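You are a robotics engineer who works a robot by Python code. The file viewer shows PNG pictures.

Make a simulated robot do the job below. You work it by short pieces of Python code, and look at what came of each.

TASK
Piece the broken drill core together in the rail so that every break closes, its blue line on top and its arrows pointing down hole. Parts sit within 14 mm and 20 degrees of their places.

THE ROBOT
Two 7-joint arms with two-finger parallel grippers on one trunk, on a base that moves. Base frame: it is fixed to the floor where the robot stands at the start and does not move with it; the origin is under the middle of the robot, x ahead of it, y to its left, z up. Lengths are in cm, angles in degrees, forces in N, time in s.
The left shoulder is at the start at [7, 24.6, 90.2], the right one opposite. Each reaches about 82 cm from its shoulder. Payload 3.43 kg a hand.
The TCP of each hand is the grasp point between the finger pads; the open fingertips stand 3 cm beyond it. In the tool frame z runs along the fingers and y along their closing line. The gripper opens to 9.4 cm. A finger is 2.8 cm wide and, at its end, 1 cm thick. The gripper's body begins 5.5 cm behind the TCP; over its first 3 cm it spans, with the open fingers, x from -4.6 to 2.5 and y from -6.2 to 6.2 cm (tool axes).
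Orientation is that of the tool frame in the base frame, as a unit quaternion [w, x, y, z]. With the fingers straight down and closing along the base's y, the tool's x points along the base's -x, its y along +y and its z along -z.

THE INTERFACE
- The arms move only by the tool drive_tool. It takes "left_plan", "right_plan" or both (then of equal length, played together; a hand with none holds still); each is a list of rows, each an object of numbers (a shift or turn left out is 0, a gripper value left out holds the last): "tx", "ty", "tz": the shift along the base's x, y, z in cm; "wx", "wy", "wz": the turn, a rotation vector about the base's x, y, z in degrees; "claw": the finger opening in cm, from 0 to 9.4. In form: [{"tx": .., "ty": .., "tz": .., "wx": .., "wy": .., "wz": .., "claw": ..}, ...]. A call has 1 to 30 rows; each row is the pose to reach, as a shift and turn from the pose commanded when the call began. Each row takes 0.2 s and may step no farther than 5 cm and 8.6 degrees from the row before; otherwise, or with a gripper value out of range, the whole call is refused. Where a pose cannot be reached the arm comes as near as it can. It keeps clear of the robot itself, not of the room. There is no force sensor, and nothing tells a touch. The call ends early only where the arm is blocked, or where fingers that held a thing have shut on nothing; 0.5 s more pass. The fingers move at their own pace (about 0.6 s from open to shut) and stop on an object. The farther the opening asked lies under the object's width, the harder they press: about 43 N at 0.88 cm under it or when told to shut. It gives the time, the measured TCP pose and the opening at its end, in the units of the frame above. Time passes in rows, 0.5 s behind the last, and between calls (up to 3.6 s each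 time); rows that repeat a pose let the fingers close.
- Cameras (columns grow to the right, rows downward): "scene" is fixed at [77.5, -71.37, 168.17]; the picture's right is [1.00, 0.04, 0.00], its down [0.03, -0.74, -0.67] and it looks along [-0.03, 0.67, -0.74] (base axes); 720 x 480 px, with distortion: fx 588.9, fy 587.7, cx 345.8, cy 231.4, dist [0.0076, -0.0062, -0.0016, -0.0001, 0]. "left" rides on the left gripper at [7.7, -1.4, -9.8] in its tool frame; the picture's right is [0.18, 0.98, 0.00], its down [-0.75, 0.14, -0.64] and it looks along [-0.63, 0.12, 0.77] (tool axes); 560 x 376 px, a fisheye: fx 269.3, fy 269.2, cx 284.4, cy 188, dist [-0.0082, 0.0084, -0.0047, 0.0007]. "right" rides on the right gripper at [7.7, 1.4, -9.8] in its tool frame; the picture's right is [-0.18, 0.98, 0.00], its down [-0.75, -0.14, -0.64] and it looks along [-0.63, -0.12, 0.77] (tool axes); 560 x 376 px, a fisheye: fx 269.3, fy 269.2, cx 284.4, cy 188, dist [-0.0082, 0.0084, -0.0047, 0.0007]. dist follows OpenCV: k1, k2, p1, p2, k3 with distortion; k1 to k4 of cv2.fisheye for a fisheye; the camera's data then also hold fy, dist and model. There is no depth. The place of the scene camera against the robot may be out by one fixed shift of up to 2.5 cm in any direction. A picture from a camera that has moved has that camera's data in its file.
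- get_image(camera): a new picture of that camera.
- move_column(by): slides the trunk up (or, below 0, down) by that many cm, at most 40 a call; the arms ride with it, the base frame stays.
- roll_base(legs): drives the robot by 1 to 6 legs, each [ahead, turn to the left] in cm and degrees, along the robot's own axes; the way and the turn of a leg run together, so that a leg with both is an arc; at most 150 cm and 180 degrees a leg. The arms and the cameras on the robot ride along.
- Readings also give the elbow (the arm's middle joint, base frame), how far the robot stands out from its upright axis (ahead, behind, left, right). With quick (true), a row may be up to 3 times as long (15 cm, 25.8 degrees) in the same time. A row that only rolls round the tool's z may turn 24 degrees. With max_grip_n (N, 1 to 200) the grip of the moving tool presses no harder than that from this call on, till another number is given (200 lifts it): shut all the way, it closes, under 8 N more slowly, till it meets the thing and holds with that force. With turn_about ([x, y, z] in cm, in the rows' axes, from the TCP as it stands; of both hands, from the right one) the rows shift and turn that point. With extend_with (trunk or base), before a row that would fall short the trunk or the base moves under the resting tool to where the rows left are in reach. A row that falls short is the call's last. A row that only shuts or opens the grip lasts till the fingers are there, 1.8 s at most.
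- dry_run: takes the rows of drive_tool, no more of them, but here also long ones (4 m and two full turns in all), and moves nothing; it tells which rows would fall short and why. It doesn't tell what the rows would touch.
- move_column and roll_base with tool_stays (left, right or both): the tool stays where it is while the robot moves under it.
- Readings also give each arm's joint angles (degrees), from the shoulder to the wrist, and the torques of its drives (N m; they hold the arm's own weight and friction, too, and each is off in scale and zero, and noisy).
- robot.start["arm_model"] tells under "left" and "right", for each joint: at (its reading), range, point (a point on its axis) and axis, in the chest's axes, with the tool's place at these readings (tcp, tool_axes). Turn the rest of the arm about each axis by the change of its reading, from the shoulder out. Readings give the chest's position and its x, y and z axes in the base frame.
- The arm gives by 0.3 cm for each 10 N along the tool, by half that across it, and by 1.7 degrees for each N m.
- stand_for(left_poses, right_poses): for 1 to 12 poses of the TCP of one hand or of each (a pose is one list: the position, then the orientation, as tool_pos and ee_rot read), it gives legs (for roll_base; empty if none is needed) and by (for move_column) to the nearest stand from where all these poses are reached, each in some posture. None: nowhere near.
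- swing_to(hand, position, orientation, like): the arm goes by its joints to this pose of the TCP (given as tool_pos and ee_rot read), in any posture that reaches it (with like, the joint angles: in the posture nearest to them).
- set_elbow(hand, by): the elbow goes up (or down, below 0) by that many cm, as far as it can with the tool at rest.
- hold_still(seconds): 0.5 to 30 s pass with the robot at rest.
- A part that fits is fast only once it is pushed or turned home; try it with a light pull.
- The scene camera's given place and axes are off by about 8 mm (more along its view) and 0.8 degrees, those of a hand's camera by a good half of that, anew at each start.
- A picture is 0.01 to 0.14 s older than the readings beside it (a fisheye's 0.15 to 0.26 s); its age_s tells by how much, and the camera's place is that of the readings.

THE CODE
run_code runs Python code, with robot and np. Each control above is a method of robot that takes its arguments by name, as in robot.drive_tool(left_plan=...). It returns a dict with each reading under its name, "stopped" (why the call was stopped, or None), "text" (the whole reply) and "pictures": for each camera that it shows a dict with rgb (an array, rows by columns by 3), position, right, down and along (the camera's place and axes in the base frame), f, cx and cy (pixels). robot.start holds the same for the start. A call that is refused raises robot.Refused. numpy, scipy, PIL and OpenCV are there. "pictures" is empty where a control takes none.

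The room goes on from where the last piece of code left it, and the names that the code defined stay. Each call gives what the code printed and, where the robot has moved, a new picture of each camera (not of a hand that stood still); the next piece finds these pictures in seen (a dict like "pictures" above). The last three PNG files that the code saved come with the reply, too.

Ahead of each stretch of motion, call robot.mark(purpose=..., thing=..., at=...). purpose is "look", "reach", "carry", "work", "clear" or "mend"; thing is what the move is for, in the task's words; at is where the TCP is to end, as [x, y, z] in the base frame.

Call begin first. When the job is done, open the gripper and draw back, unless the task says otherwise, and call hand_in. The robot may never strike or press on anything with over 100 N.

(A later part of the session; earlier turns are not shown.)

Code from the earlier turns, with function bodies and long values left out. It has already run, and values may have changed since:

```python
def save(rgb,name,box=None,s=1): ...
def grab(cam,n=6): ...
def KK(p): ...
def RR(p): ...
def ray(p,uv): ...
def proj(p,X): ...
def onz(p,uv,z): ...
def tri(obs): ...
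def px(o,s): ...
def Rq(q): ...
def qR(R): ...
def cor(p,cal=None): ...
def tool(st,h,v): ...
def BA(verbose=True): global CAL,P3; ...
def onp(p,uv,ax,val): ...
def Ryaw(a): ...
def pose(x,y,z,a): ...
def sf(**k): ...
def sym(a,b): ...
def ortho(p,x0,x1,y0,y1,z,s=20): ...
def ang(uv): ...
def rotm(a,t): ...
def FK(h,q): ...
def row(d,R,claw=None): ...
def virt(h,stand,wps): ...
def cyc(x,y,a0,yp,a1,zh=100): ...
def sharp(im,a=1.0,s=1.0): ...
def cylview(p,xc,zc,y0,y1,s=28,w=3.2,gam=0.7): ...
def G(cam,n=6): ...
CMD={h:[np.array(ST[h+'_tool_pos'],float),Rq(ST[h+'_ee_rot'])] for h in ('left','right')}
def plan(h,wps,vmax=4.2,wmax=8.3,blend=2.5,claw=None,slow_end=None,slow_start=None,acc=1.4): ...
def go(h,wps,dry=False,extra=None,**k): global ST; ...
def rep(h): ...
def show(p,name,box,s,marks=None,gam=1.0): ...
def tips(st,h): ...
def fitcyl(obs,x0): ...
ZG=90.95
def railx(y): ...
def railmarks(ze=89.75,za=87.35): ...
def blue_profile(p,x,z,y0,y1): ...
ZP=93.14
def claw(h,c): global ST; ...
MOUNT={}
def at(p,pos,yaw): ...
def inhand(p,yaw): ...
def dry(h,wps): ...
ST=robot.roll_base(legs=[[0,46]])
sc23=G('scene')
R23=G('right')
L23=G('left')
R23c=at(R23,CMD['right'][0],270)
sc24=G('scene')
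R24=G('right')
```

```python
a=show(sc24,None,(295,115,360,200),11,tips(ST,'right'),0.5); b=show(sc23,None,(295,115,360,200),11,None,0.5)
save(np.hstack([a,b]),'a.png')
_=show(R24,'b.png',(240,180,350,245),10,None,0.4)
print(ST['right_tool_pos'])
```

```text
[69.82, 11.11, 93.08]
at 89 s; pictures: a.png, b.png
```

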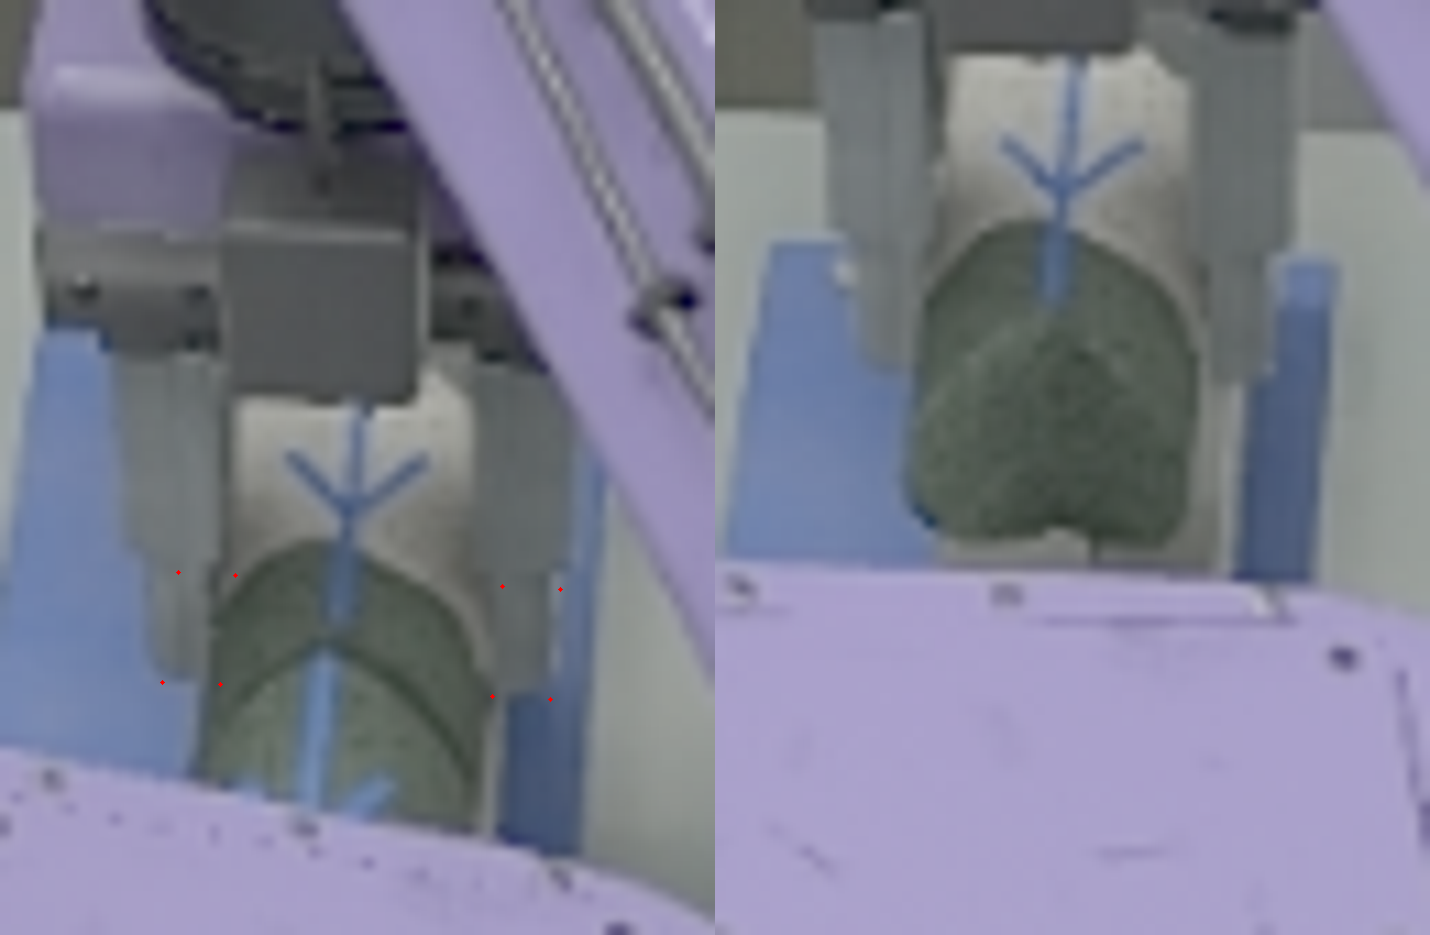

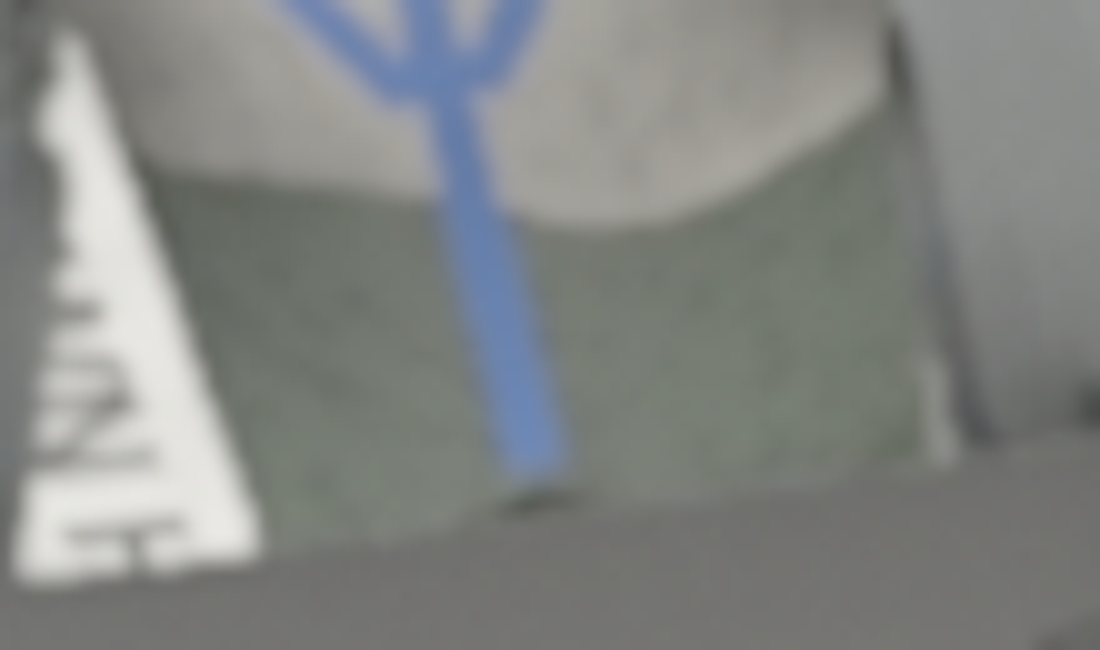

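```python
robot.mark(purpose='work',thing='white and green core piece',at=[69.68,10.7,93.0])
go('right',[(69.45,10.68,92.98,270)],vmax=0.3,acc=0.4)
sc25=G('scene')
print('rail',blue_profile(sc25,None,93.08,-35,24))
a=show(sc25,None,(295,115,360,200),11,tips(ST,'right'),0.5); b=show(sc24,None,(295,115,360,200),11,None,0.5)
save(np.hstack([a,b]),'a.png')
```

```text
t 89.5 right pos [69.77, 10.98, 93.11] err [0.32 0.3  0.13] rot err [-0.   -0.16 -0.16] gap 4.68 
  q [70.9, 21.5, 97.6, 121.2, -62.4, -123.3, -109.1] tau [11.87, 0.7, 6.32, 3.4, 1.03, -0.36, 0.03] elbow [82.71, -19.69, 107.18] chest [39.81, -1.11, 116.32]
rail [(-33.76, -26.5, -0.03), (-25.6, -17.4, -0.03), (-16.42, -11.92, -0.01), (-6.7, 7.26, -0.0), (8.2, 9.6, -0.01), (10.42, 11.52, -0.04), (12.12, 12.96, 0.0), (20.74, 23.98, 0.55)]
at 90 s; pictures: scene, a.png
```

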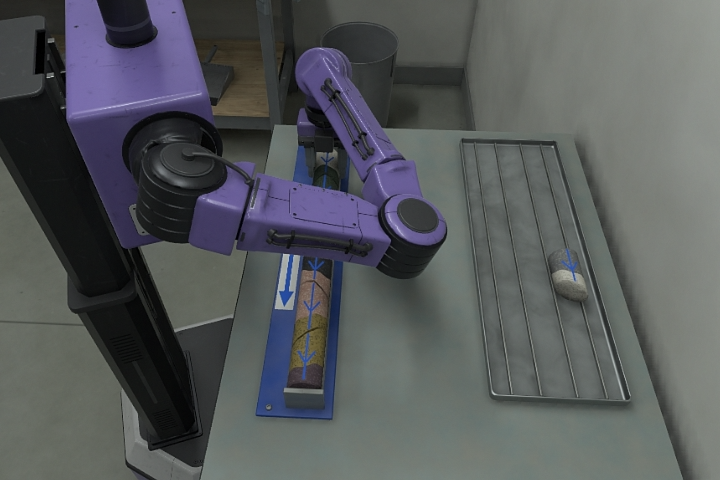

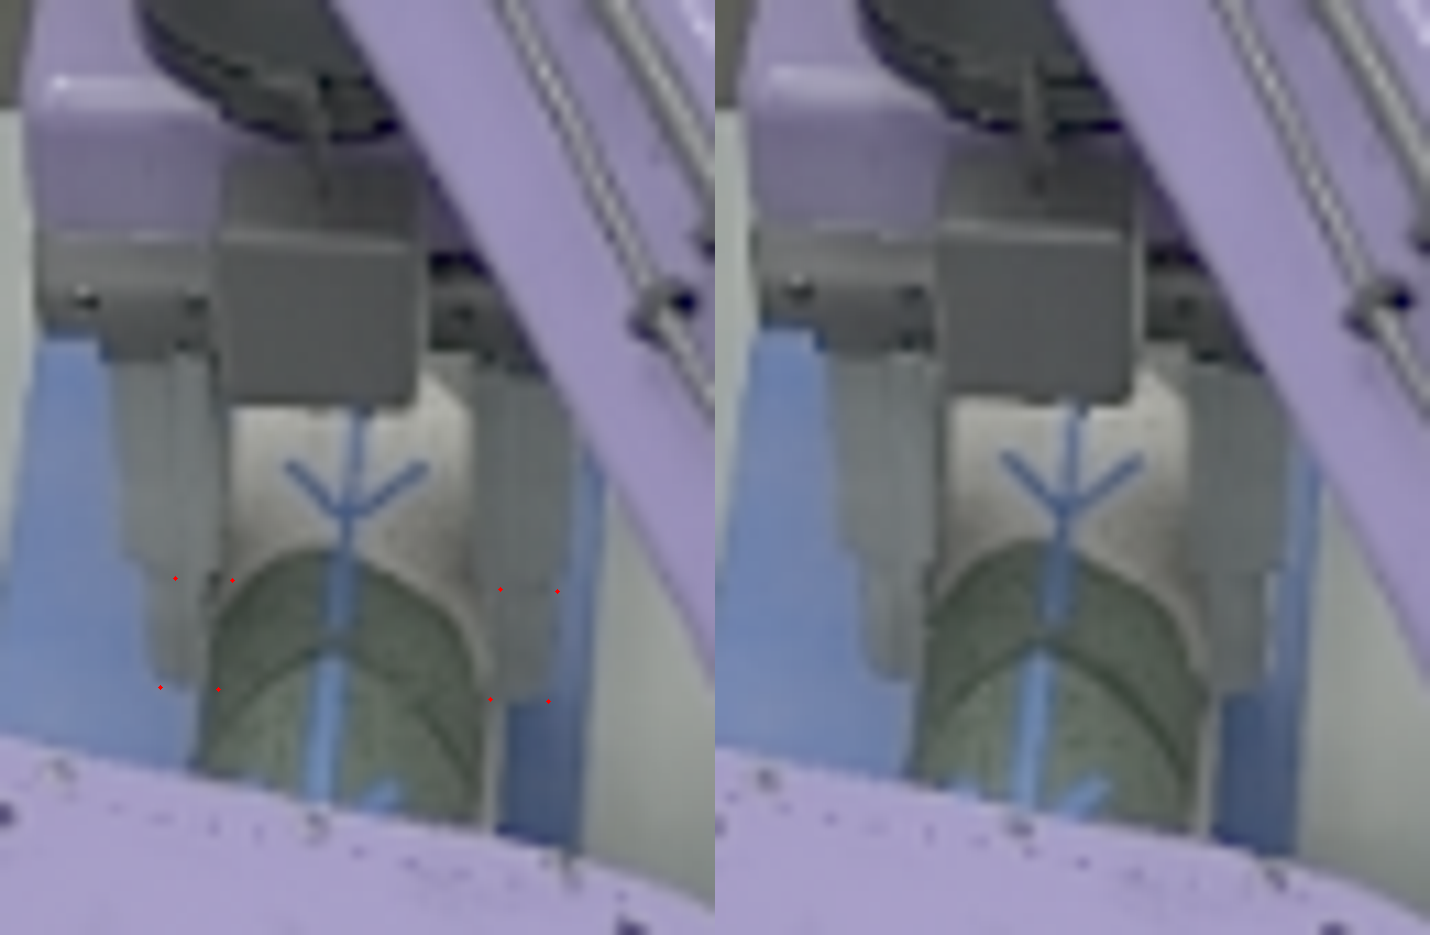

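```python
t=dry('right',[(69.45,10.68,99,270),(90,0,99,180),(111.05,-9.95,99,90),(111.05,-9.95,ZG,90),(111.05,-9.95,99,90),(69.6,19.7,101,90),(69.6,19.7,ZP,90),(69.6,18.6,ZP,90),(69.6,18.6,104,90)]); print(t)
if t=='every row is in reach':
    robot.mark(purpose='clear',thing='white and green core piece',at=[69.68,10.7,93.0])
    claw('right',7.2)
    R26=G('right'); print('released',inhand(R26,270)); ST26=ST
    robot.mark(purpose='reach',thing='grey and white core piece',at=[111.08,-9.95,ZG])
    go('right',[(69.45,10.68,99.5,270),(111.03,-9.95,99.5,90),(111.03,-9.95,96,90)],blend=3,acc=1.6,wmax=8.5)
```

```text
every row is in reach
t 91.0 right pos [69.63, 10.68, 92.94] err [ 0.18  0.   -0.04] rot err [-0.16 -0.16 -0.16] gap 7.16 
  q [70.8, 21.7, 97.4, 121.5, -62.5, -123.3, -109.0] tau [12.2, -0.89, 6.89, 1.85, -0.06, -0.14, -0.09] elbow [82.41, -20.09, 107.43] chest [39.74, -1.28, 116.16]
released [(-3.18, 4.34, -0.0)]
t 96.7 right pos [111.12, -9.95, 95.81] err [ 0.09  0.   -0.19] rot err [-0.08 -0.08 -0.16] gap 7.16 
  q [90.4, 40.0, 86.4, 58.5, -54.8, -105.6, -17.3] tau [18.76, 0.31, 6.58, -0.4, -0.04, -0.17, -0.06] elbow [83.25, -28.49, 116.45] chest [39.73, -1.35, 116.37]
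at 97 s; pictures: scene, right
```

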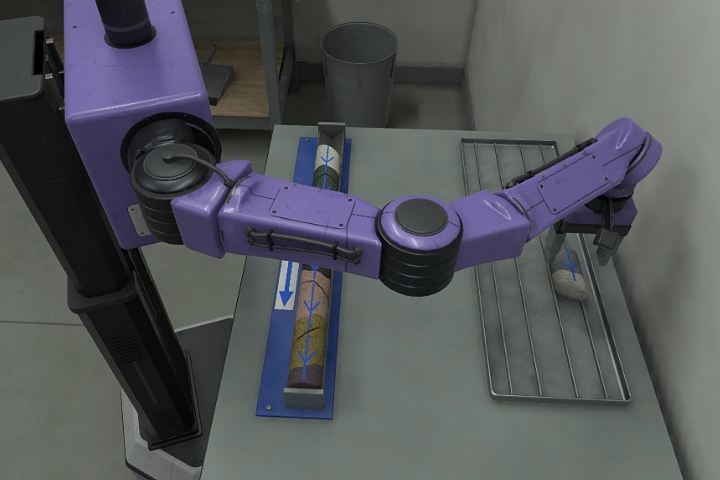

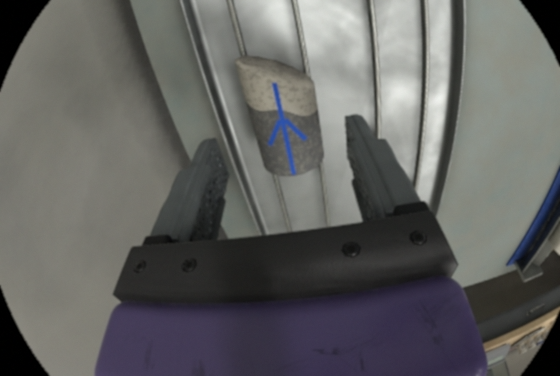

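```python
sc27=G('scene',10); R27=G('right')
print(R27['position']-CMD['right'][1].apply(MOUNT['right'][0]))
print('E',blue_profile(at(R27,CMD['right'][0],90),111.08,90.96,-16,-3))
print('rail',blue_profile(sc27,None,93.08,-35,24))
_=show(sc27,'a.png',(295,115,360,200),11,[[69.68,14.85,93.08]],0.6)
```

```text
[110.9   -9.84  95.83]
E [(-13.1, -6.26, -0.04)]
rail [(-33.74, -26.52, -0.03), (-25.58, -17.38, -0.03), (-16.44, -13.5, -0.03), (-7.82, 7.46, -0.0), (7.86, 15.3, -0.02)]
at 97 s; pictures: a.png
```

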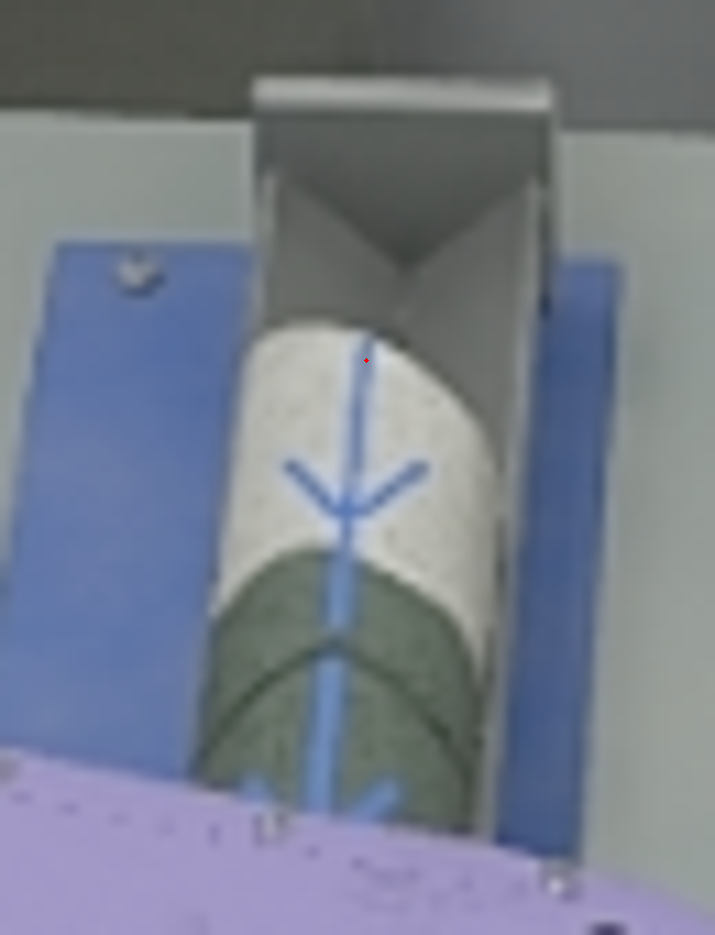

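```python
go('right',[(111.03,-9.9,91.1,90)],vmax=2.5,acc=0.8,extra=[7.2,3.9])
R28=G('right'); print('held',inhand(R28,90),R28['position']-CMD['right'][1].apply(MOUNT['right'][0]))
if abs(ST['right_finger_gap']-4.68)<0.1:
    robot.mark(purpose='carry',thing='grey and white core piece',at=[69.67,19.0,ZP])
    go('right',[(111.03,-9.9,99,90),(69.55,19.9,101.5,90),(69.55,19.9,98.3,90)],blend=3.5,acc=1.2)
```

```text
t 98.7 right pos [111.19, -9.9, 91.03] err [ 0.16  0.   -0.07] rot err [ 0.    0.   -0.16] gap 4.69 
  q [85.8, 39.1, 86.3, 56.8, -58.8, -99.6, -20.8] tau [19.06, 0.25, 6.24, -0.99, -0.13, -0.2, -0.1] elbow [83.12, -28.23, 113.99] chest [39.6, -1.28, 116.12]
held [(-3.28, 3.56, 0.13)] [111.    -9.89  91.05]
t 102.9 right pos [69.81, 19.72, 98.37] err [ 0.26 -0.18  0.07] rot err [ 0.    0.   -0.16] gap 4.69 
  q [104.2, 4.7, 80.8, 101.6, -48.9, -95.3, 54.3] tau [15.47, 1.82, 8.83, -2.32, 0.03, -0.2, -0.04] elbow [81.32, -11.8, 122.63] chest [39.6, -1.23, 116.17]
at 103 s; pictures: scene, right
```

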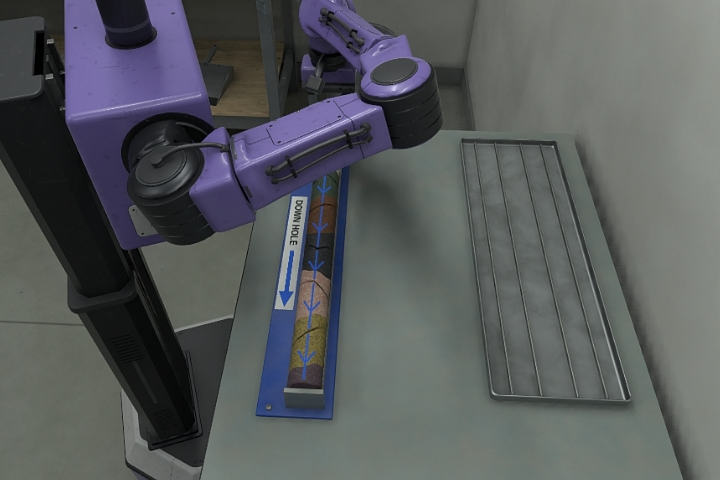

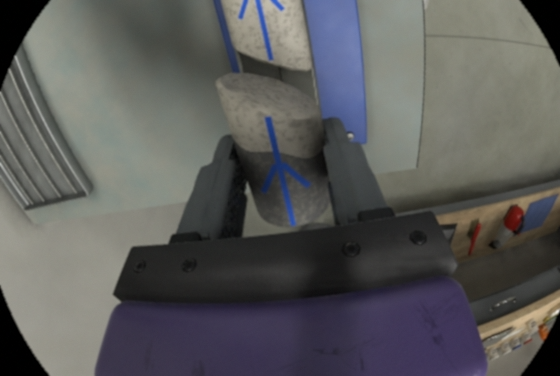

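```python
sc29=G('scene',10); R29=G('right'); L29=G('left'); ST29=ST
print(R29['position']-CMD['right'][1].apply(MOUNT['right'][0]))
print('held',inhand(R29,90))
R29c=at(R29,(np.array(ST['right_tool_pos'])+R29['position']-CMD['right'][1].apply(MOUNT['right'][0]))/2,90)
print('A',blue_profile(R29c,None,93.08,6,17))
_=show(R29c,'a.png',(130,0,430,260),4,railmarks()+[P3[k] for k in ('screwF','labF0','labF1','plF0','endF0','endF1')],0.7)
_=show(L29,'b.png',(150,110,360,260),4,[P3[k] for k in ('endF0','endF1')],0.7)
_=show(sc29,'c.png',(290,80,380,190),8,tips(ST,'right'),0.6)
```

```text
[69.64 19.73 98.44]
held [(-7.0, -5.72, -0.51), (-3.28, 3.58, 0.13)]
A [(11.32, 15.1, -0.0)]
at 103 s; pictures: a.png, b.png, c.png
```

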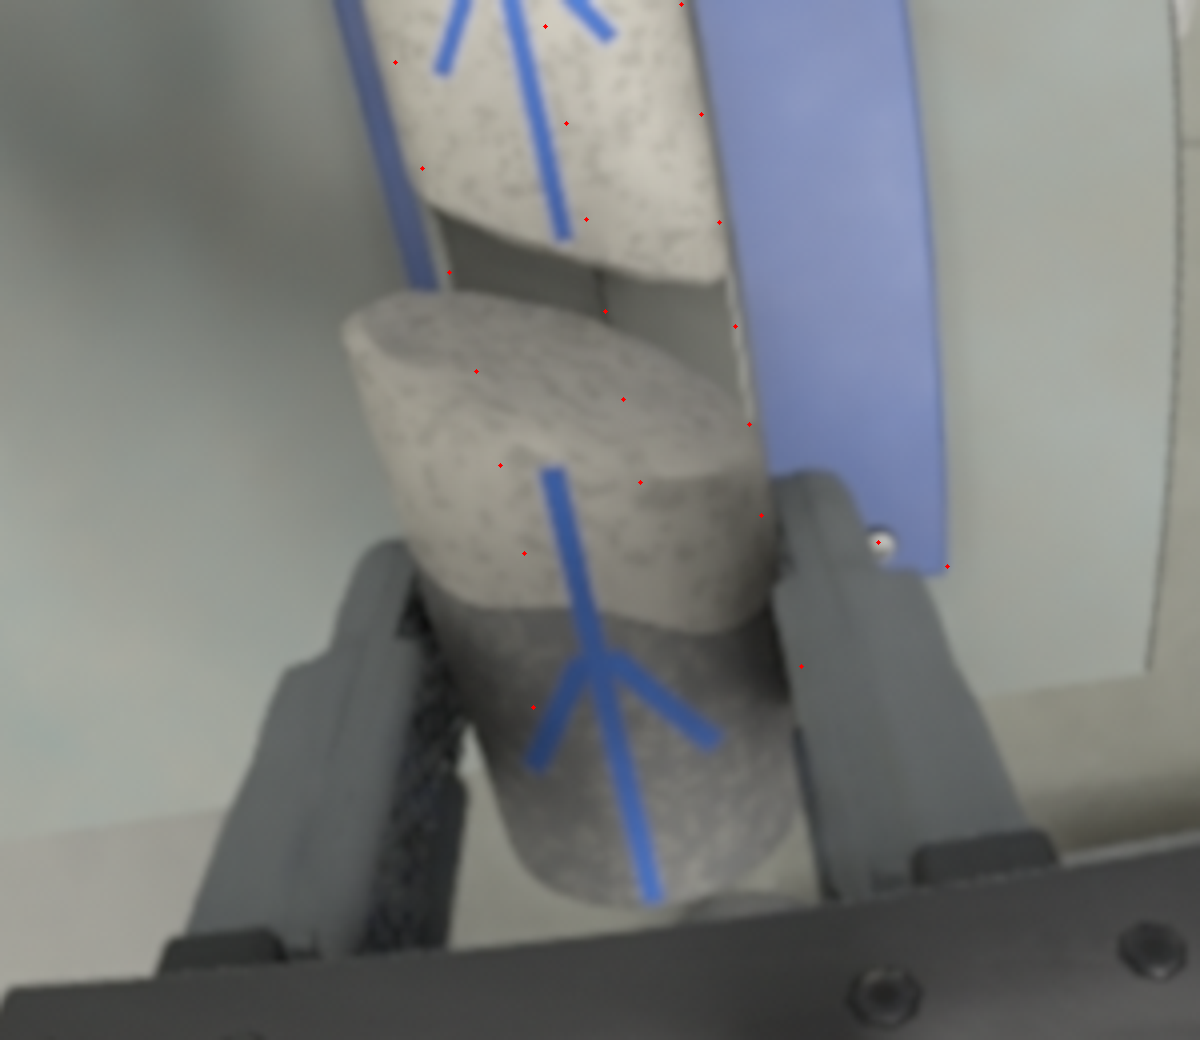

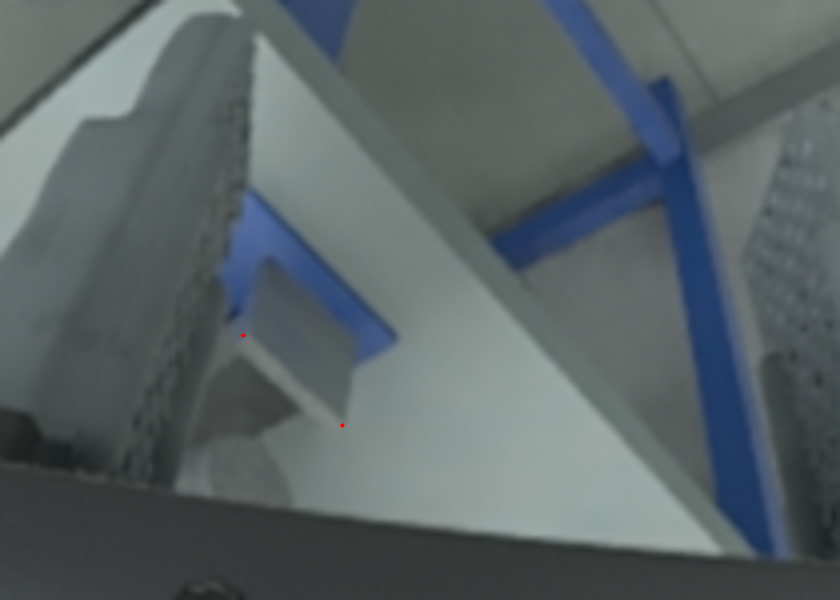

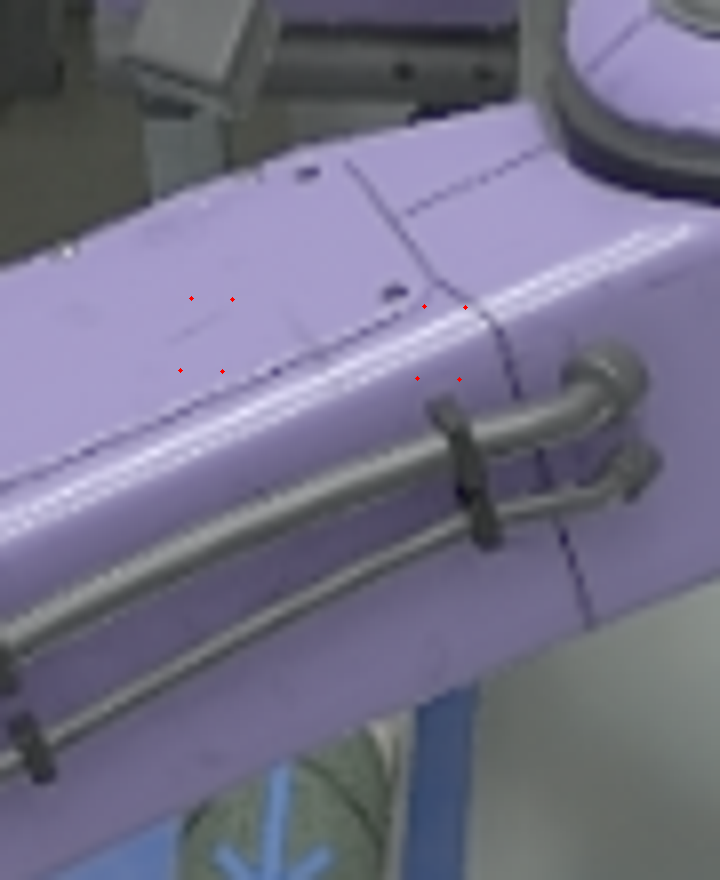

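```python
go('right',[(69.47,19.76,95.2,90)],vmax=1.0,acc=0.5)
```

```text
t 104.4 right pos [69.68, 19.78, 95.18] err [ 0.21  0.02 -0.02] rot err [ 0.    0.   -0.16] gap 4.69 
  q [100.7, 4.0, 78.6, 101.7, -53.9, -92.8, 54.3] tau [14.62, 1.47, 8.95, -2.03, -0.03, -0.14, -0.09] elbow [81.73, -10.75, 121.18] chest [39.62, -1.24, 116.13]
at 104 s; pictures: scene, right
```

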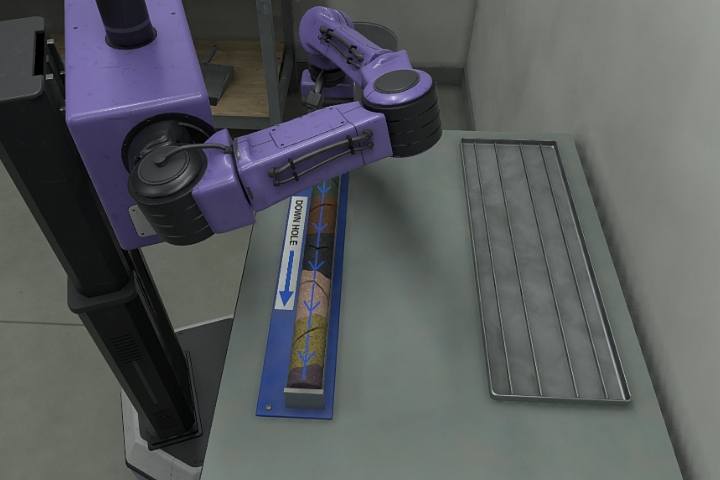

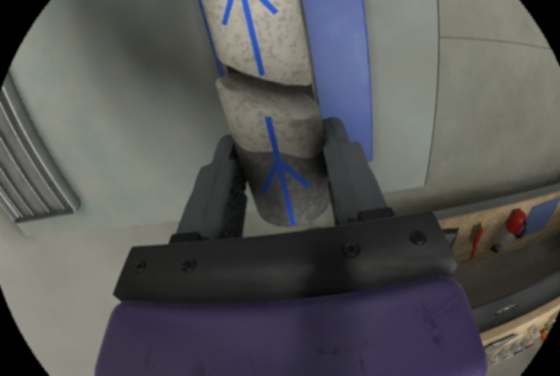

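```python
R30=G('right'); L30=G('left')
pos=(np.array(ST['right_tool_pos'])+R30['position']-CMD['right'][1].apply(MOUNT['right'][0]))/2; print(pos)
print('held',inhand(R30,90))
print('A',blue_profile(at(R30,pos,90),None,93.08,6,16))
_=show(L30,'b.png',(180,160,270,245),9,None,0.7)
```

```text
[69.59 19.79 95.19]
held [(-7.0, -5.16, -0.05), (-3.28, 3.56, 0.13)]
A [(11.3, 15.14, 0.14)]
at 104 s; pictures: b.png
```

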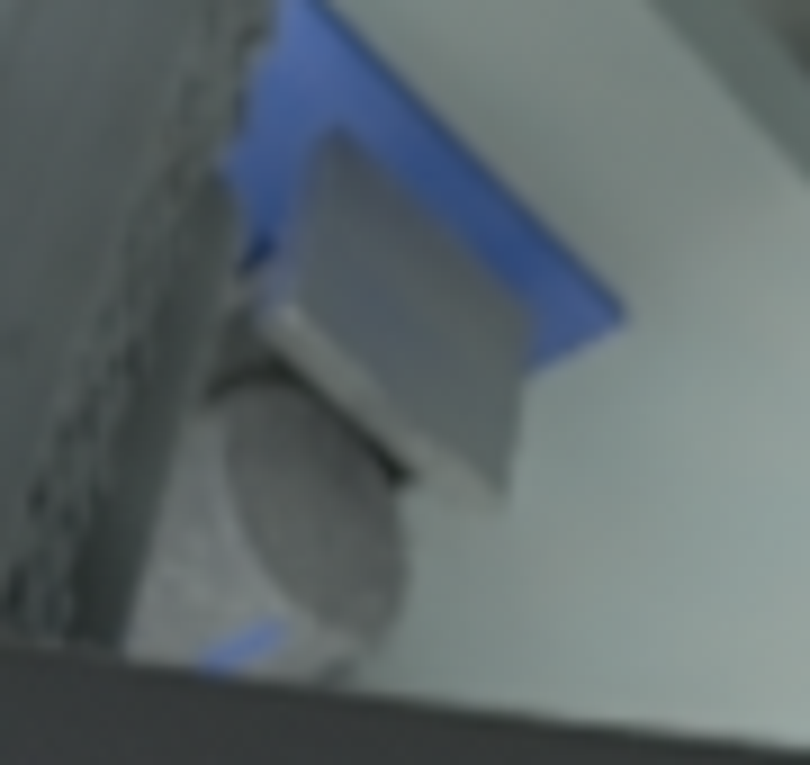

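```python
go('right',[(69.5,19.74,93.6,90),(69.5,19.74,93.15,90),(69.5,18.82,93.15,90)],vmax=0.9,slow_end=(1.5,0.5),acc=0.5)
```

```text
t 106.1 right pos [69.78, 19.24, 93.18] err [0.28 0.42 0.03] rot err [ 0.16 -0.32  0.  ] gap 4.69 
  q [98.5, 5.2, 77.3, 103.4, -57.7, -91.2, 54.4] tau [13.5, 1.32, 5.82, 0.37, 1.18, -0.88, 0.06] elbow [81.98, -11.16, 119.69] chest [39.68, -1.01, 116.06]
at 106 s; pictures: scene, right
```

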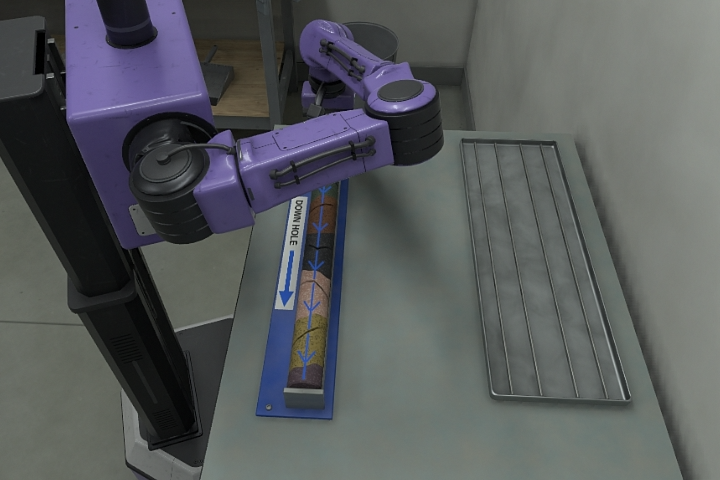

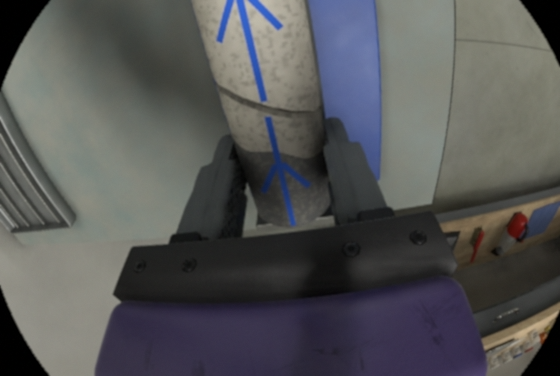

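```python
R31=G('right'); print('held',inhand(R31,90))
_=show(R31,'a.png',(170,0,400,250),4,None,0.8)
```

```text
held [(-7.0, -4.04, 0.12), (-3.28, 3.56, 0.13)]
at 106 s; pictures: a.png
```

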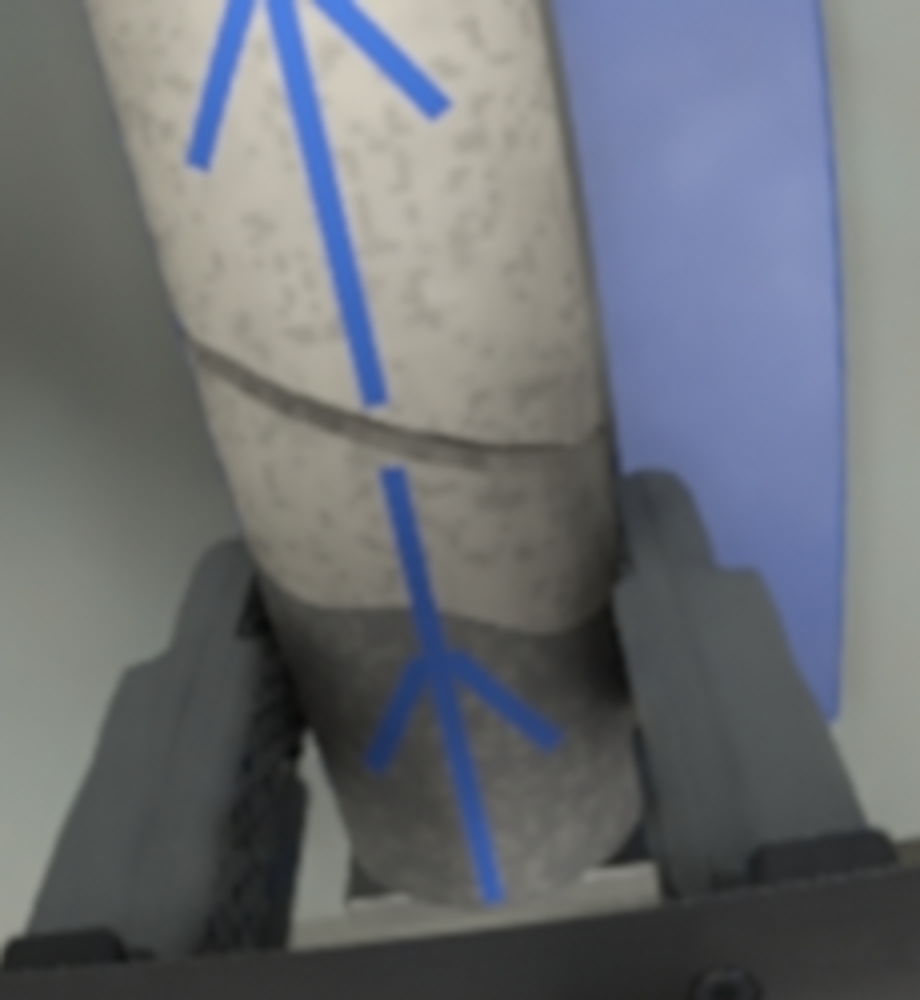

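```python
robot.mark(purpose='clear',thing='drill core',at=[74,13,124])
claw('right',7.4)
go('right',[(69.55,18.82,104,90),(74,13,124,90)],blend=5,claw=(7.4,9.4,0.3))
```

```text
t 107.0 right pos [69.59, 18.77, 93.09] err [ 0.09 -0.05 -0.06] rot err [ 0.08 -0.24 -0.16] gap 7.38 
  q [98.4, 5.5, 77.1, 103.8, -57.9, -91.0, 54.5] tau [14.29, 0.59, 7.73, -1.58, 0.11, -0.29, -0.05] elbow [81.77, -11.52, 119.91] chest [39.68, -1.24, 116.17]
t 109.6 right pos [74.14, 13.05, 123.94] err [ 0.14  0.05 -0.06] rot err [ 0.08  0.41 -0.16] gap 9.36 
  q [130.8, 16.9, 90.5, 91.2, -6.1, -125.0, 52.9] tau [13.14, 2.33, 5.75, -5.2, 0.12, -0.27, -0.02] elbow [77.07, -19.58, 134.87] chest [39.71, -1.4, 116.12]
at 110 s; pictures: scene, right
```

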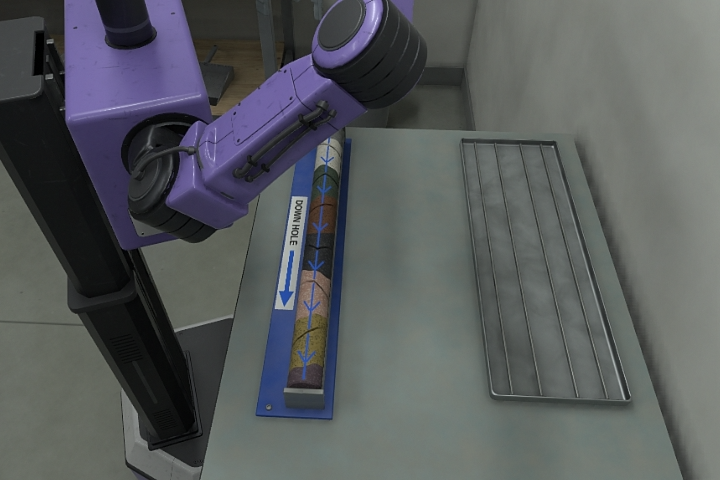

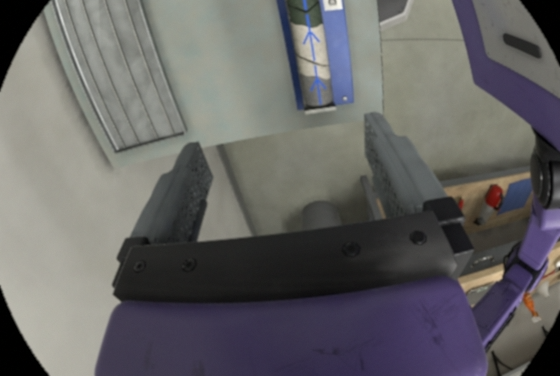

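```python
scF=G('scene',10); RF=G('right')
print('scene',blue_profile(scF,None,93.08,-35,24))
print('hand',blue_profile(RF,None,93.08,-2,24))
save(np.vstack([cylview(cor(scF),69.72,90.7,-36,26,s=24,w=4),cylview(cor(RF),69.7,90.7,-36,26,s=24,w=4)]),'a.png')
_=show(scF,'b.png',(250,110,390,425),3.5,None,0.7)
```

```text
scene [(-33.72, -26.52, -0.03), (-25.56, -17.4, -0.03), (-16.4, -10.74, -0.01), (-10.06, -0.94, -0.02), (0.24, 7.34, -0.03), (7.94, 15.14, -0.02), (16.28, 18.1, -0.03)]
hand [(5.52, 7.22, -0.02), (7.72, 15.02, -0.02), (16.12, 22.7, 0.02)]
at 110 s; pictures: a.png, b.png
```

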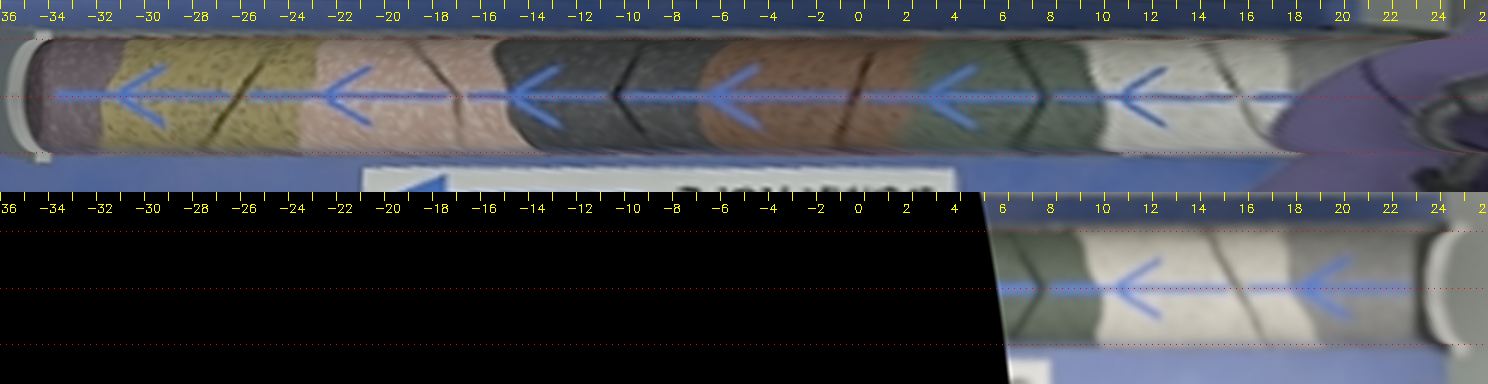

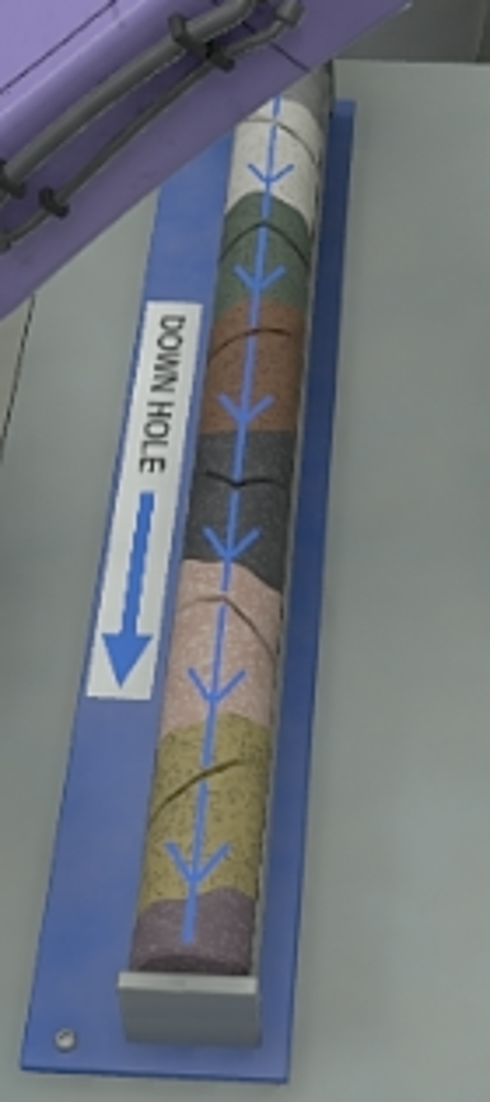

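Request:
hand_in()

```text
Handed in.
```

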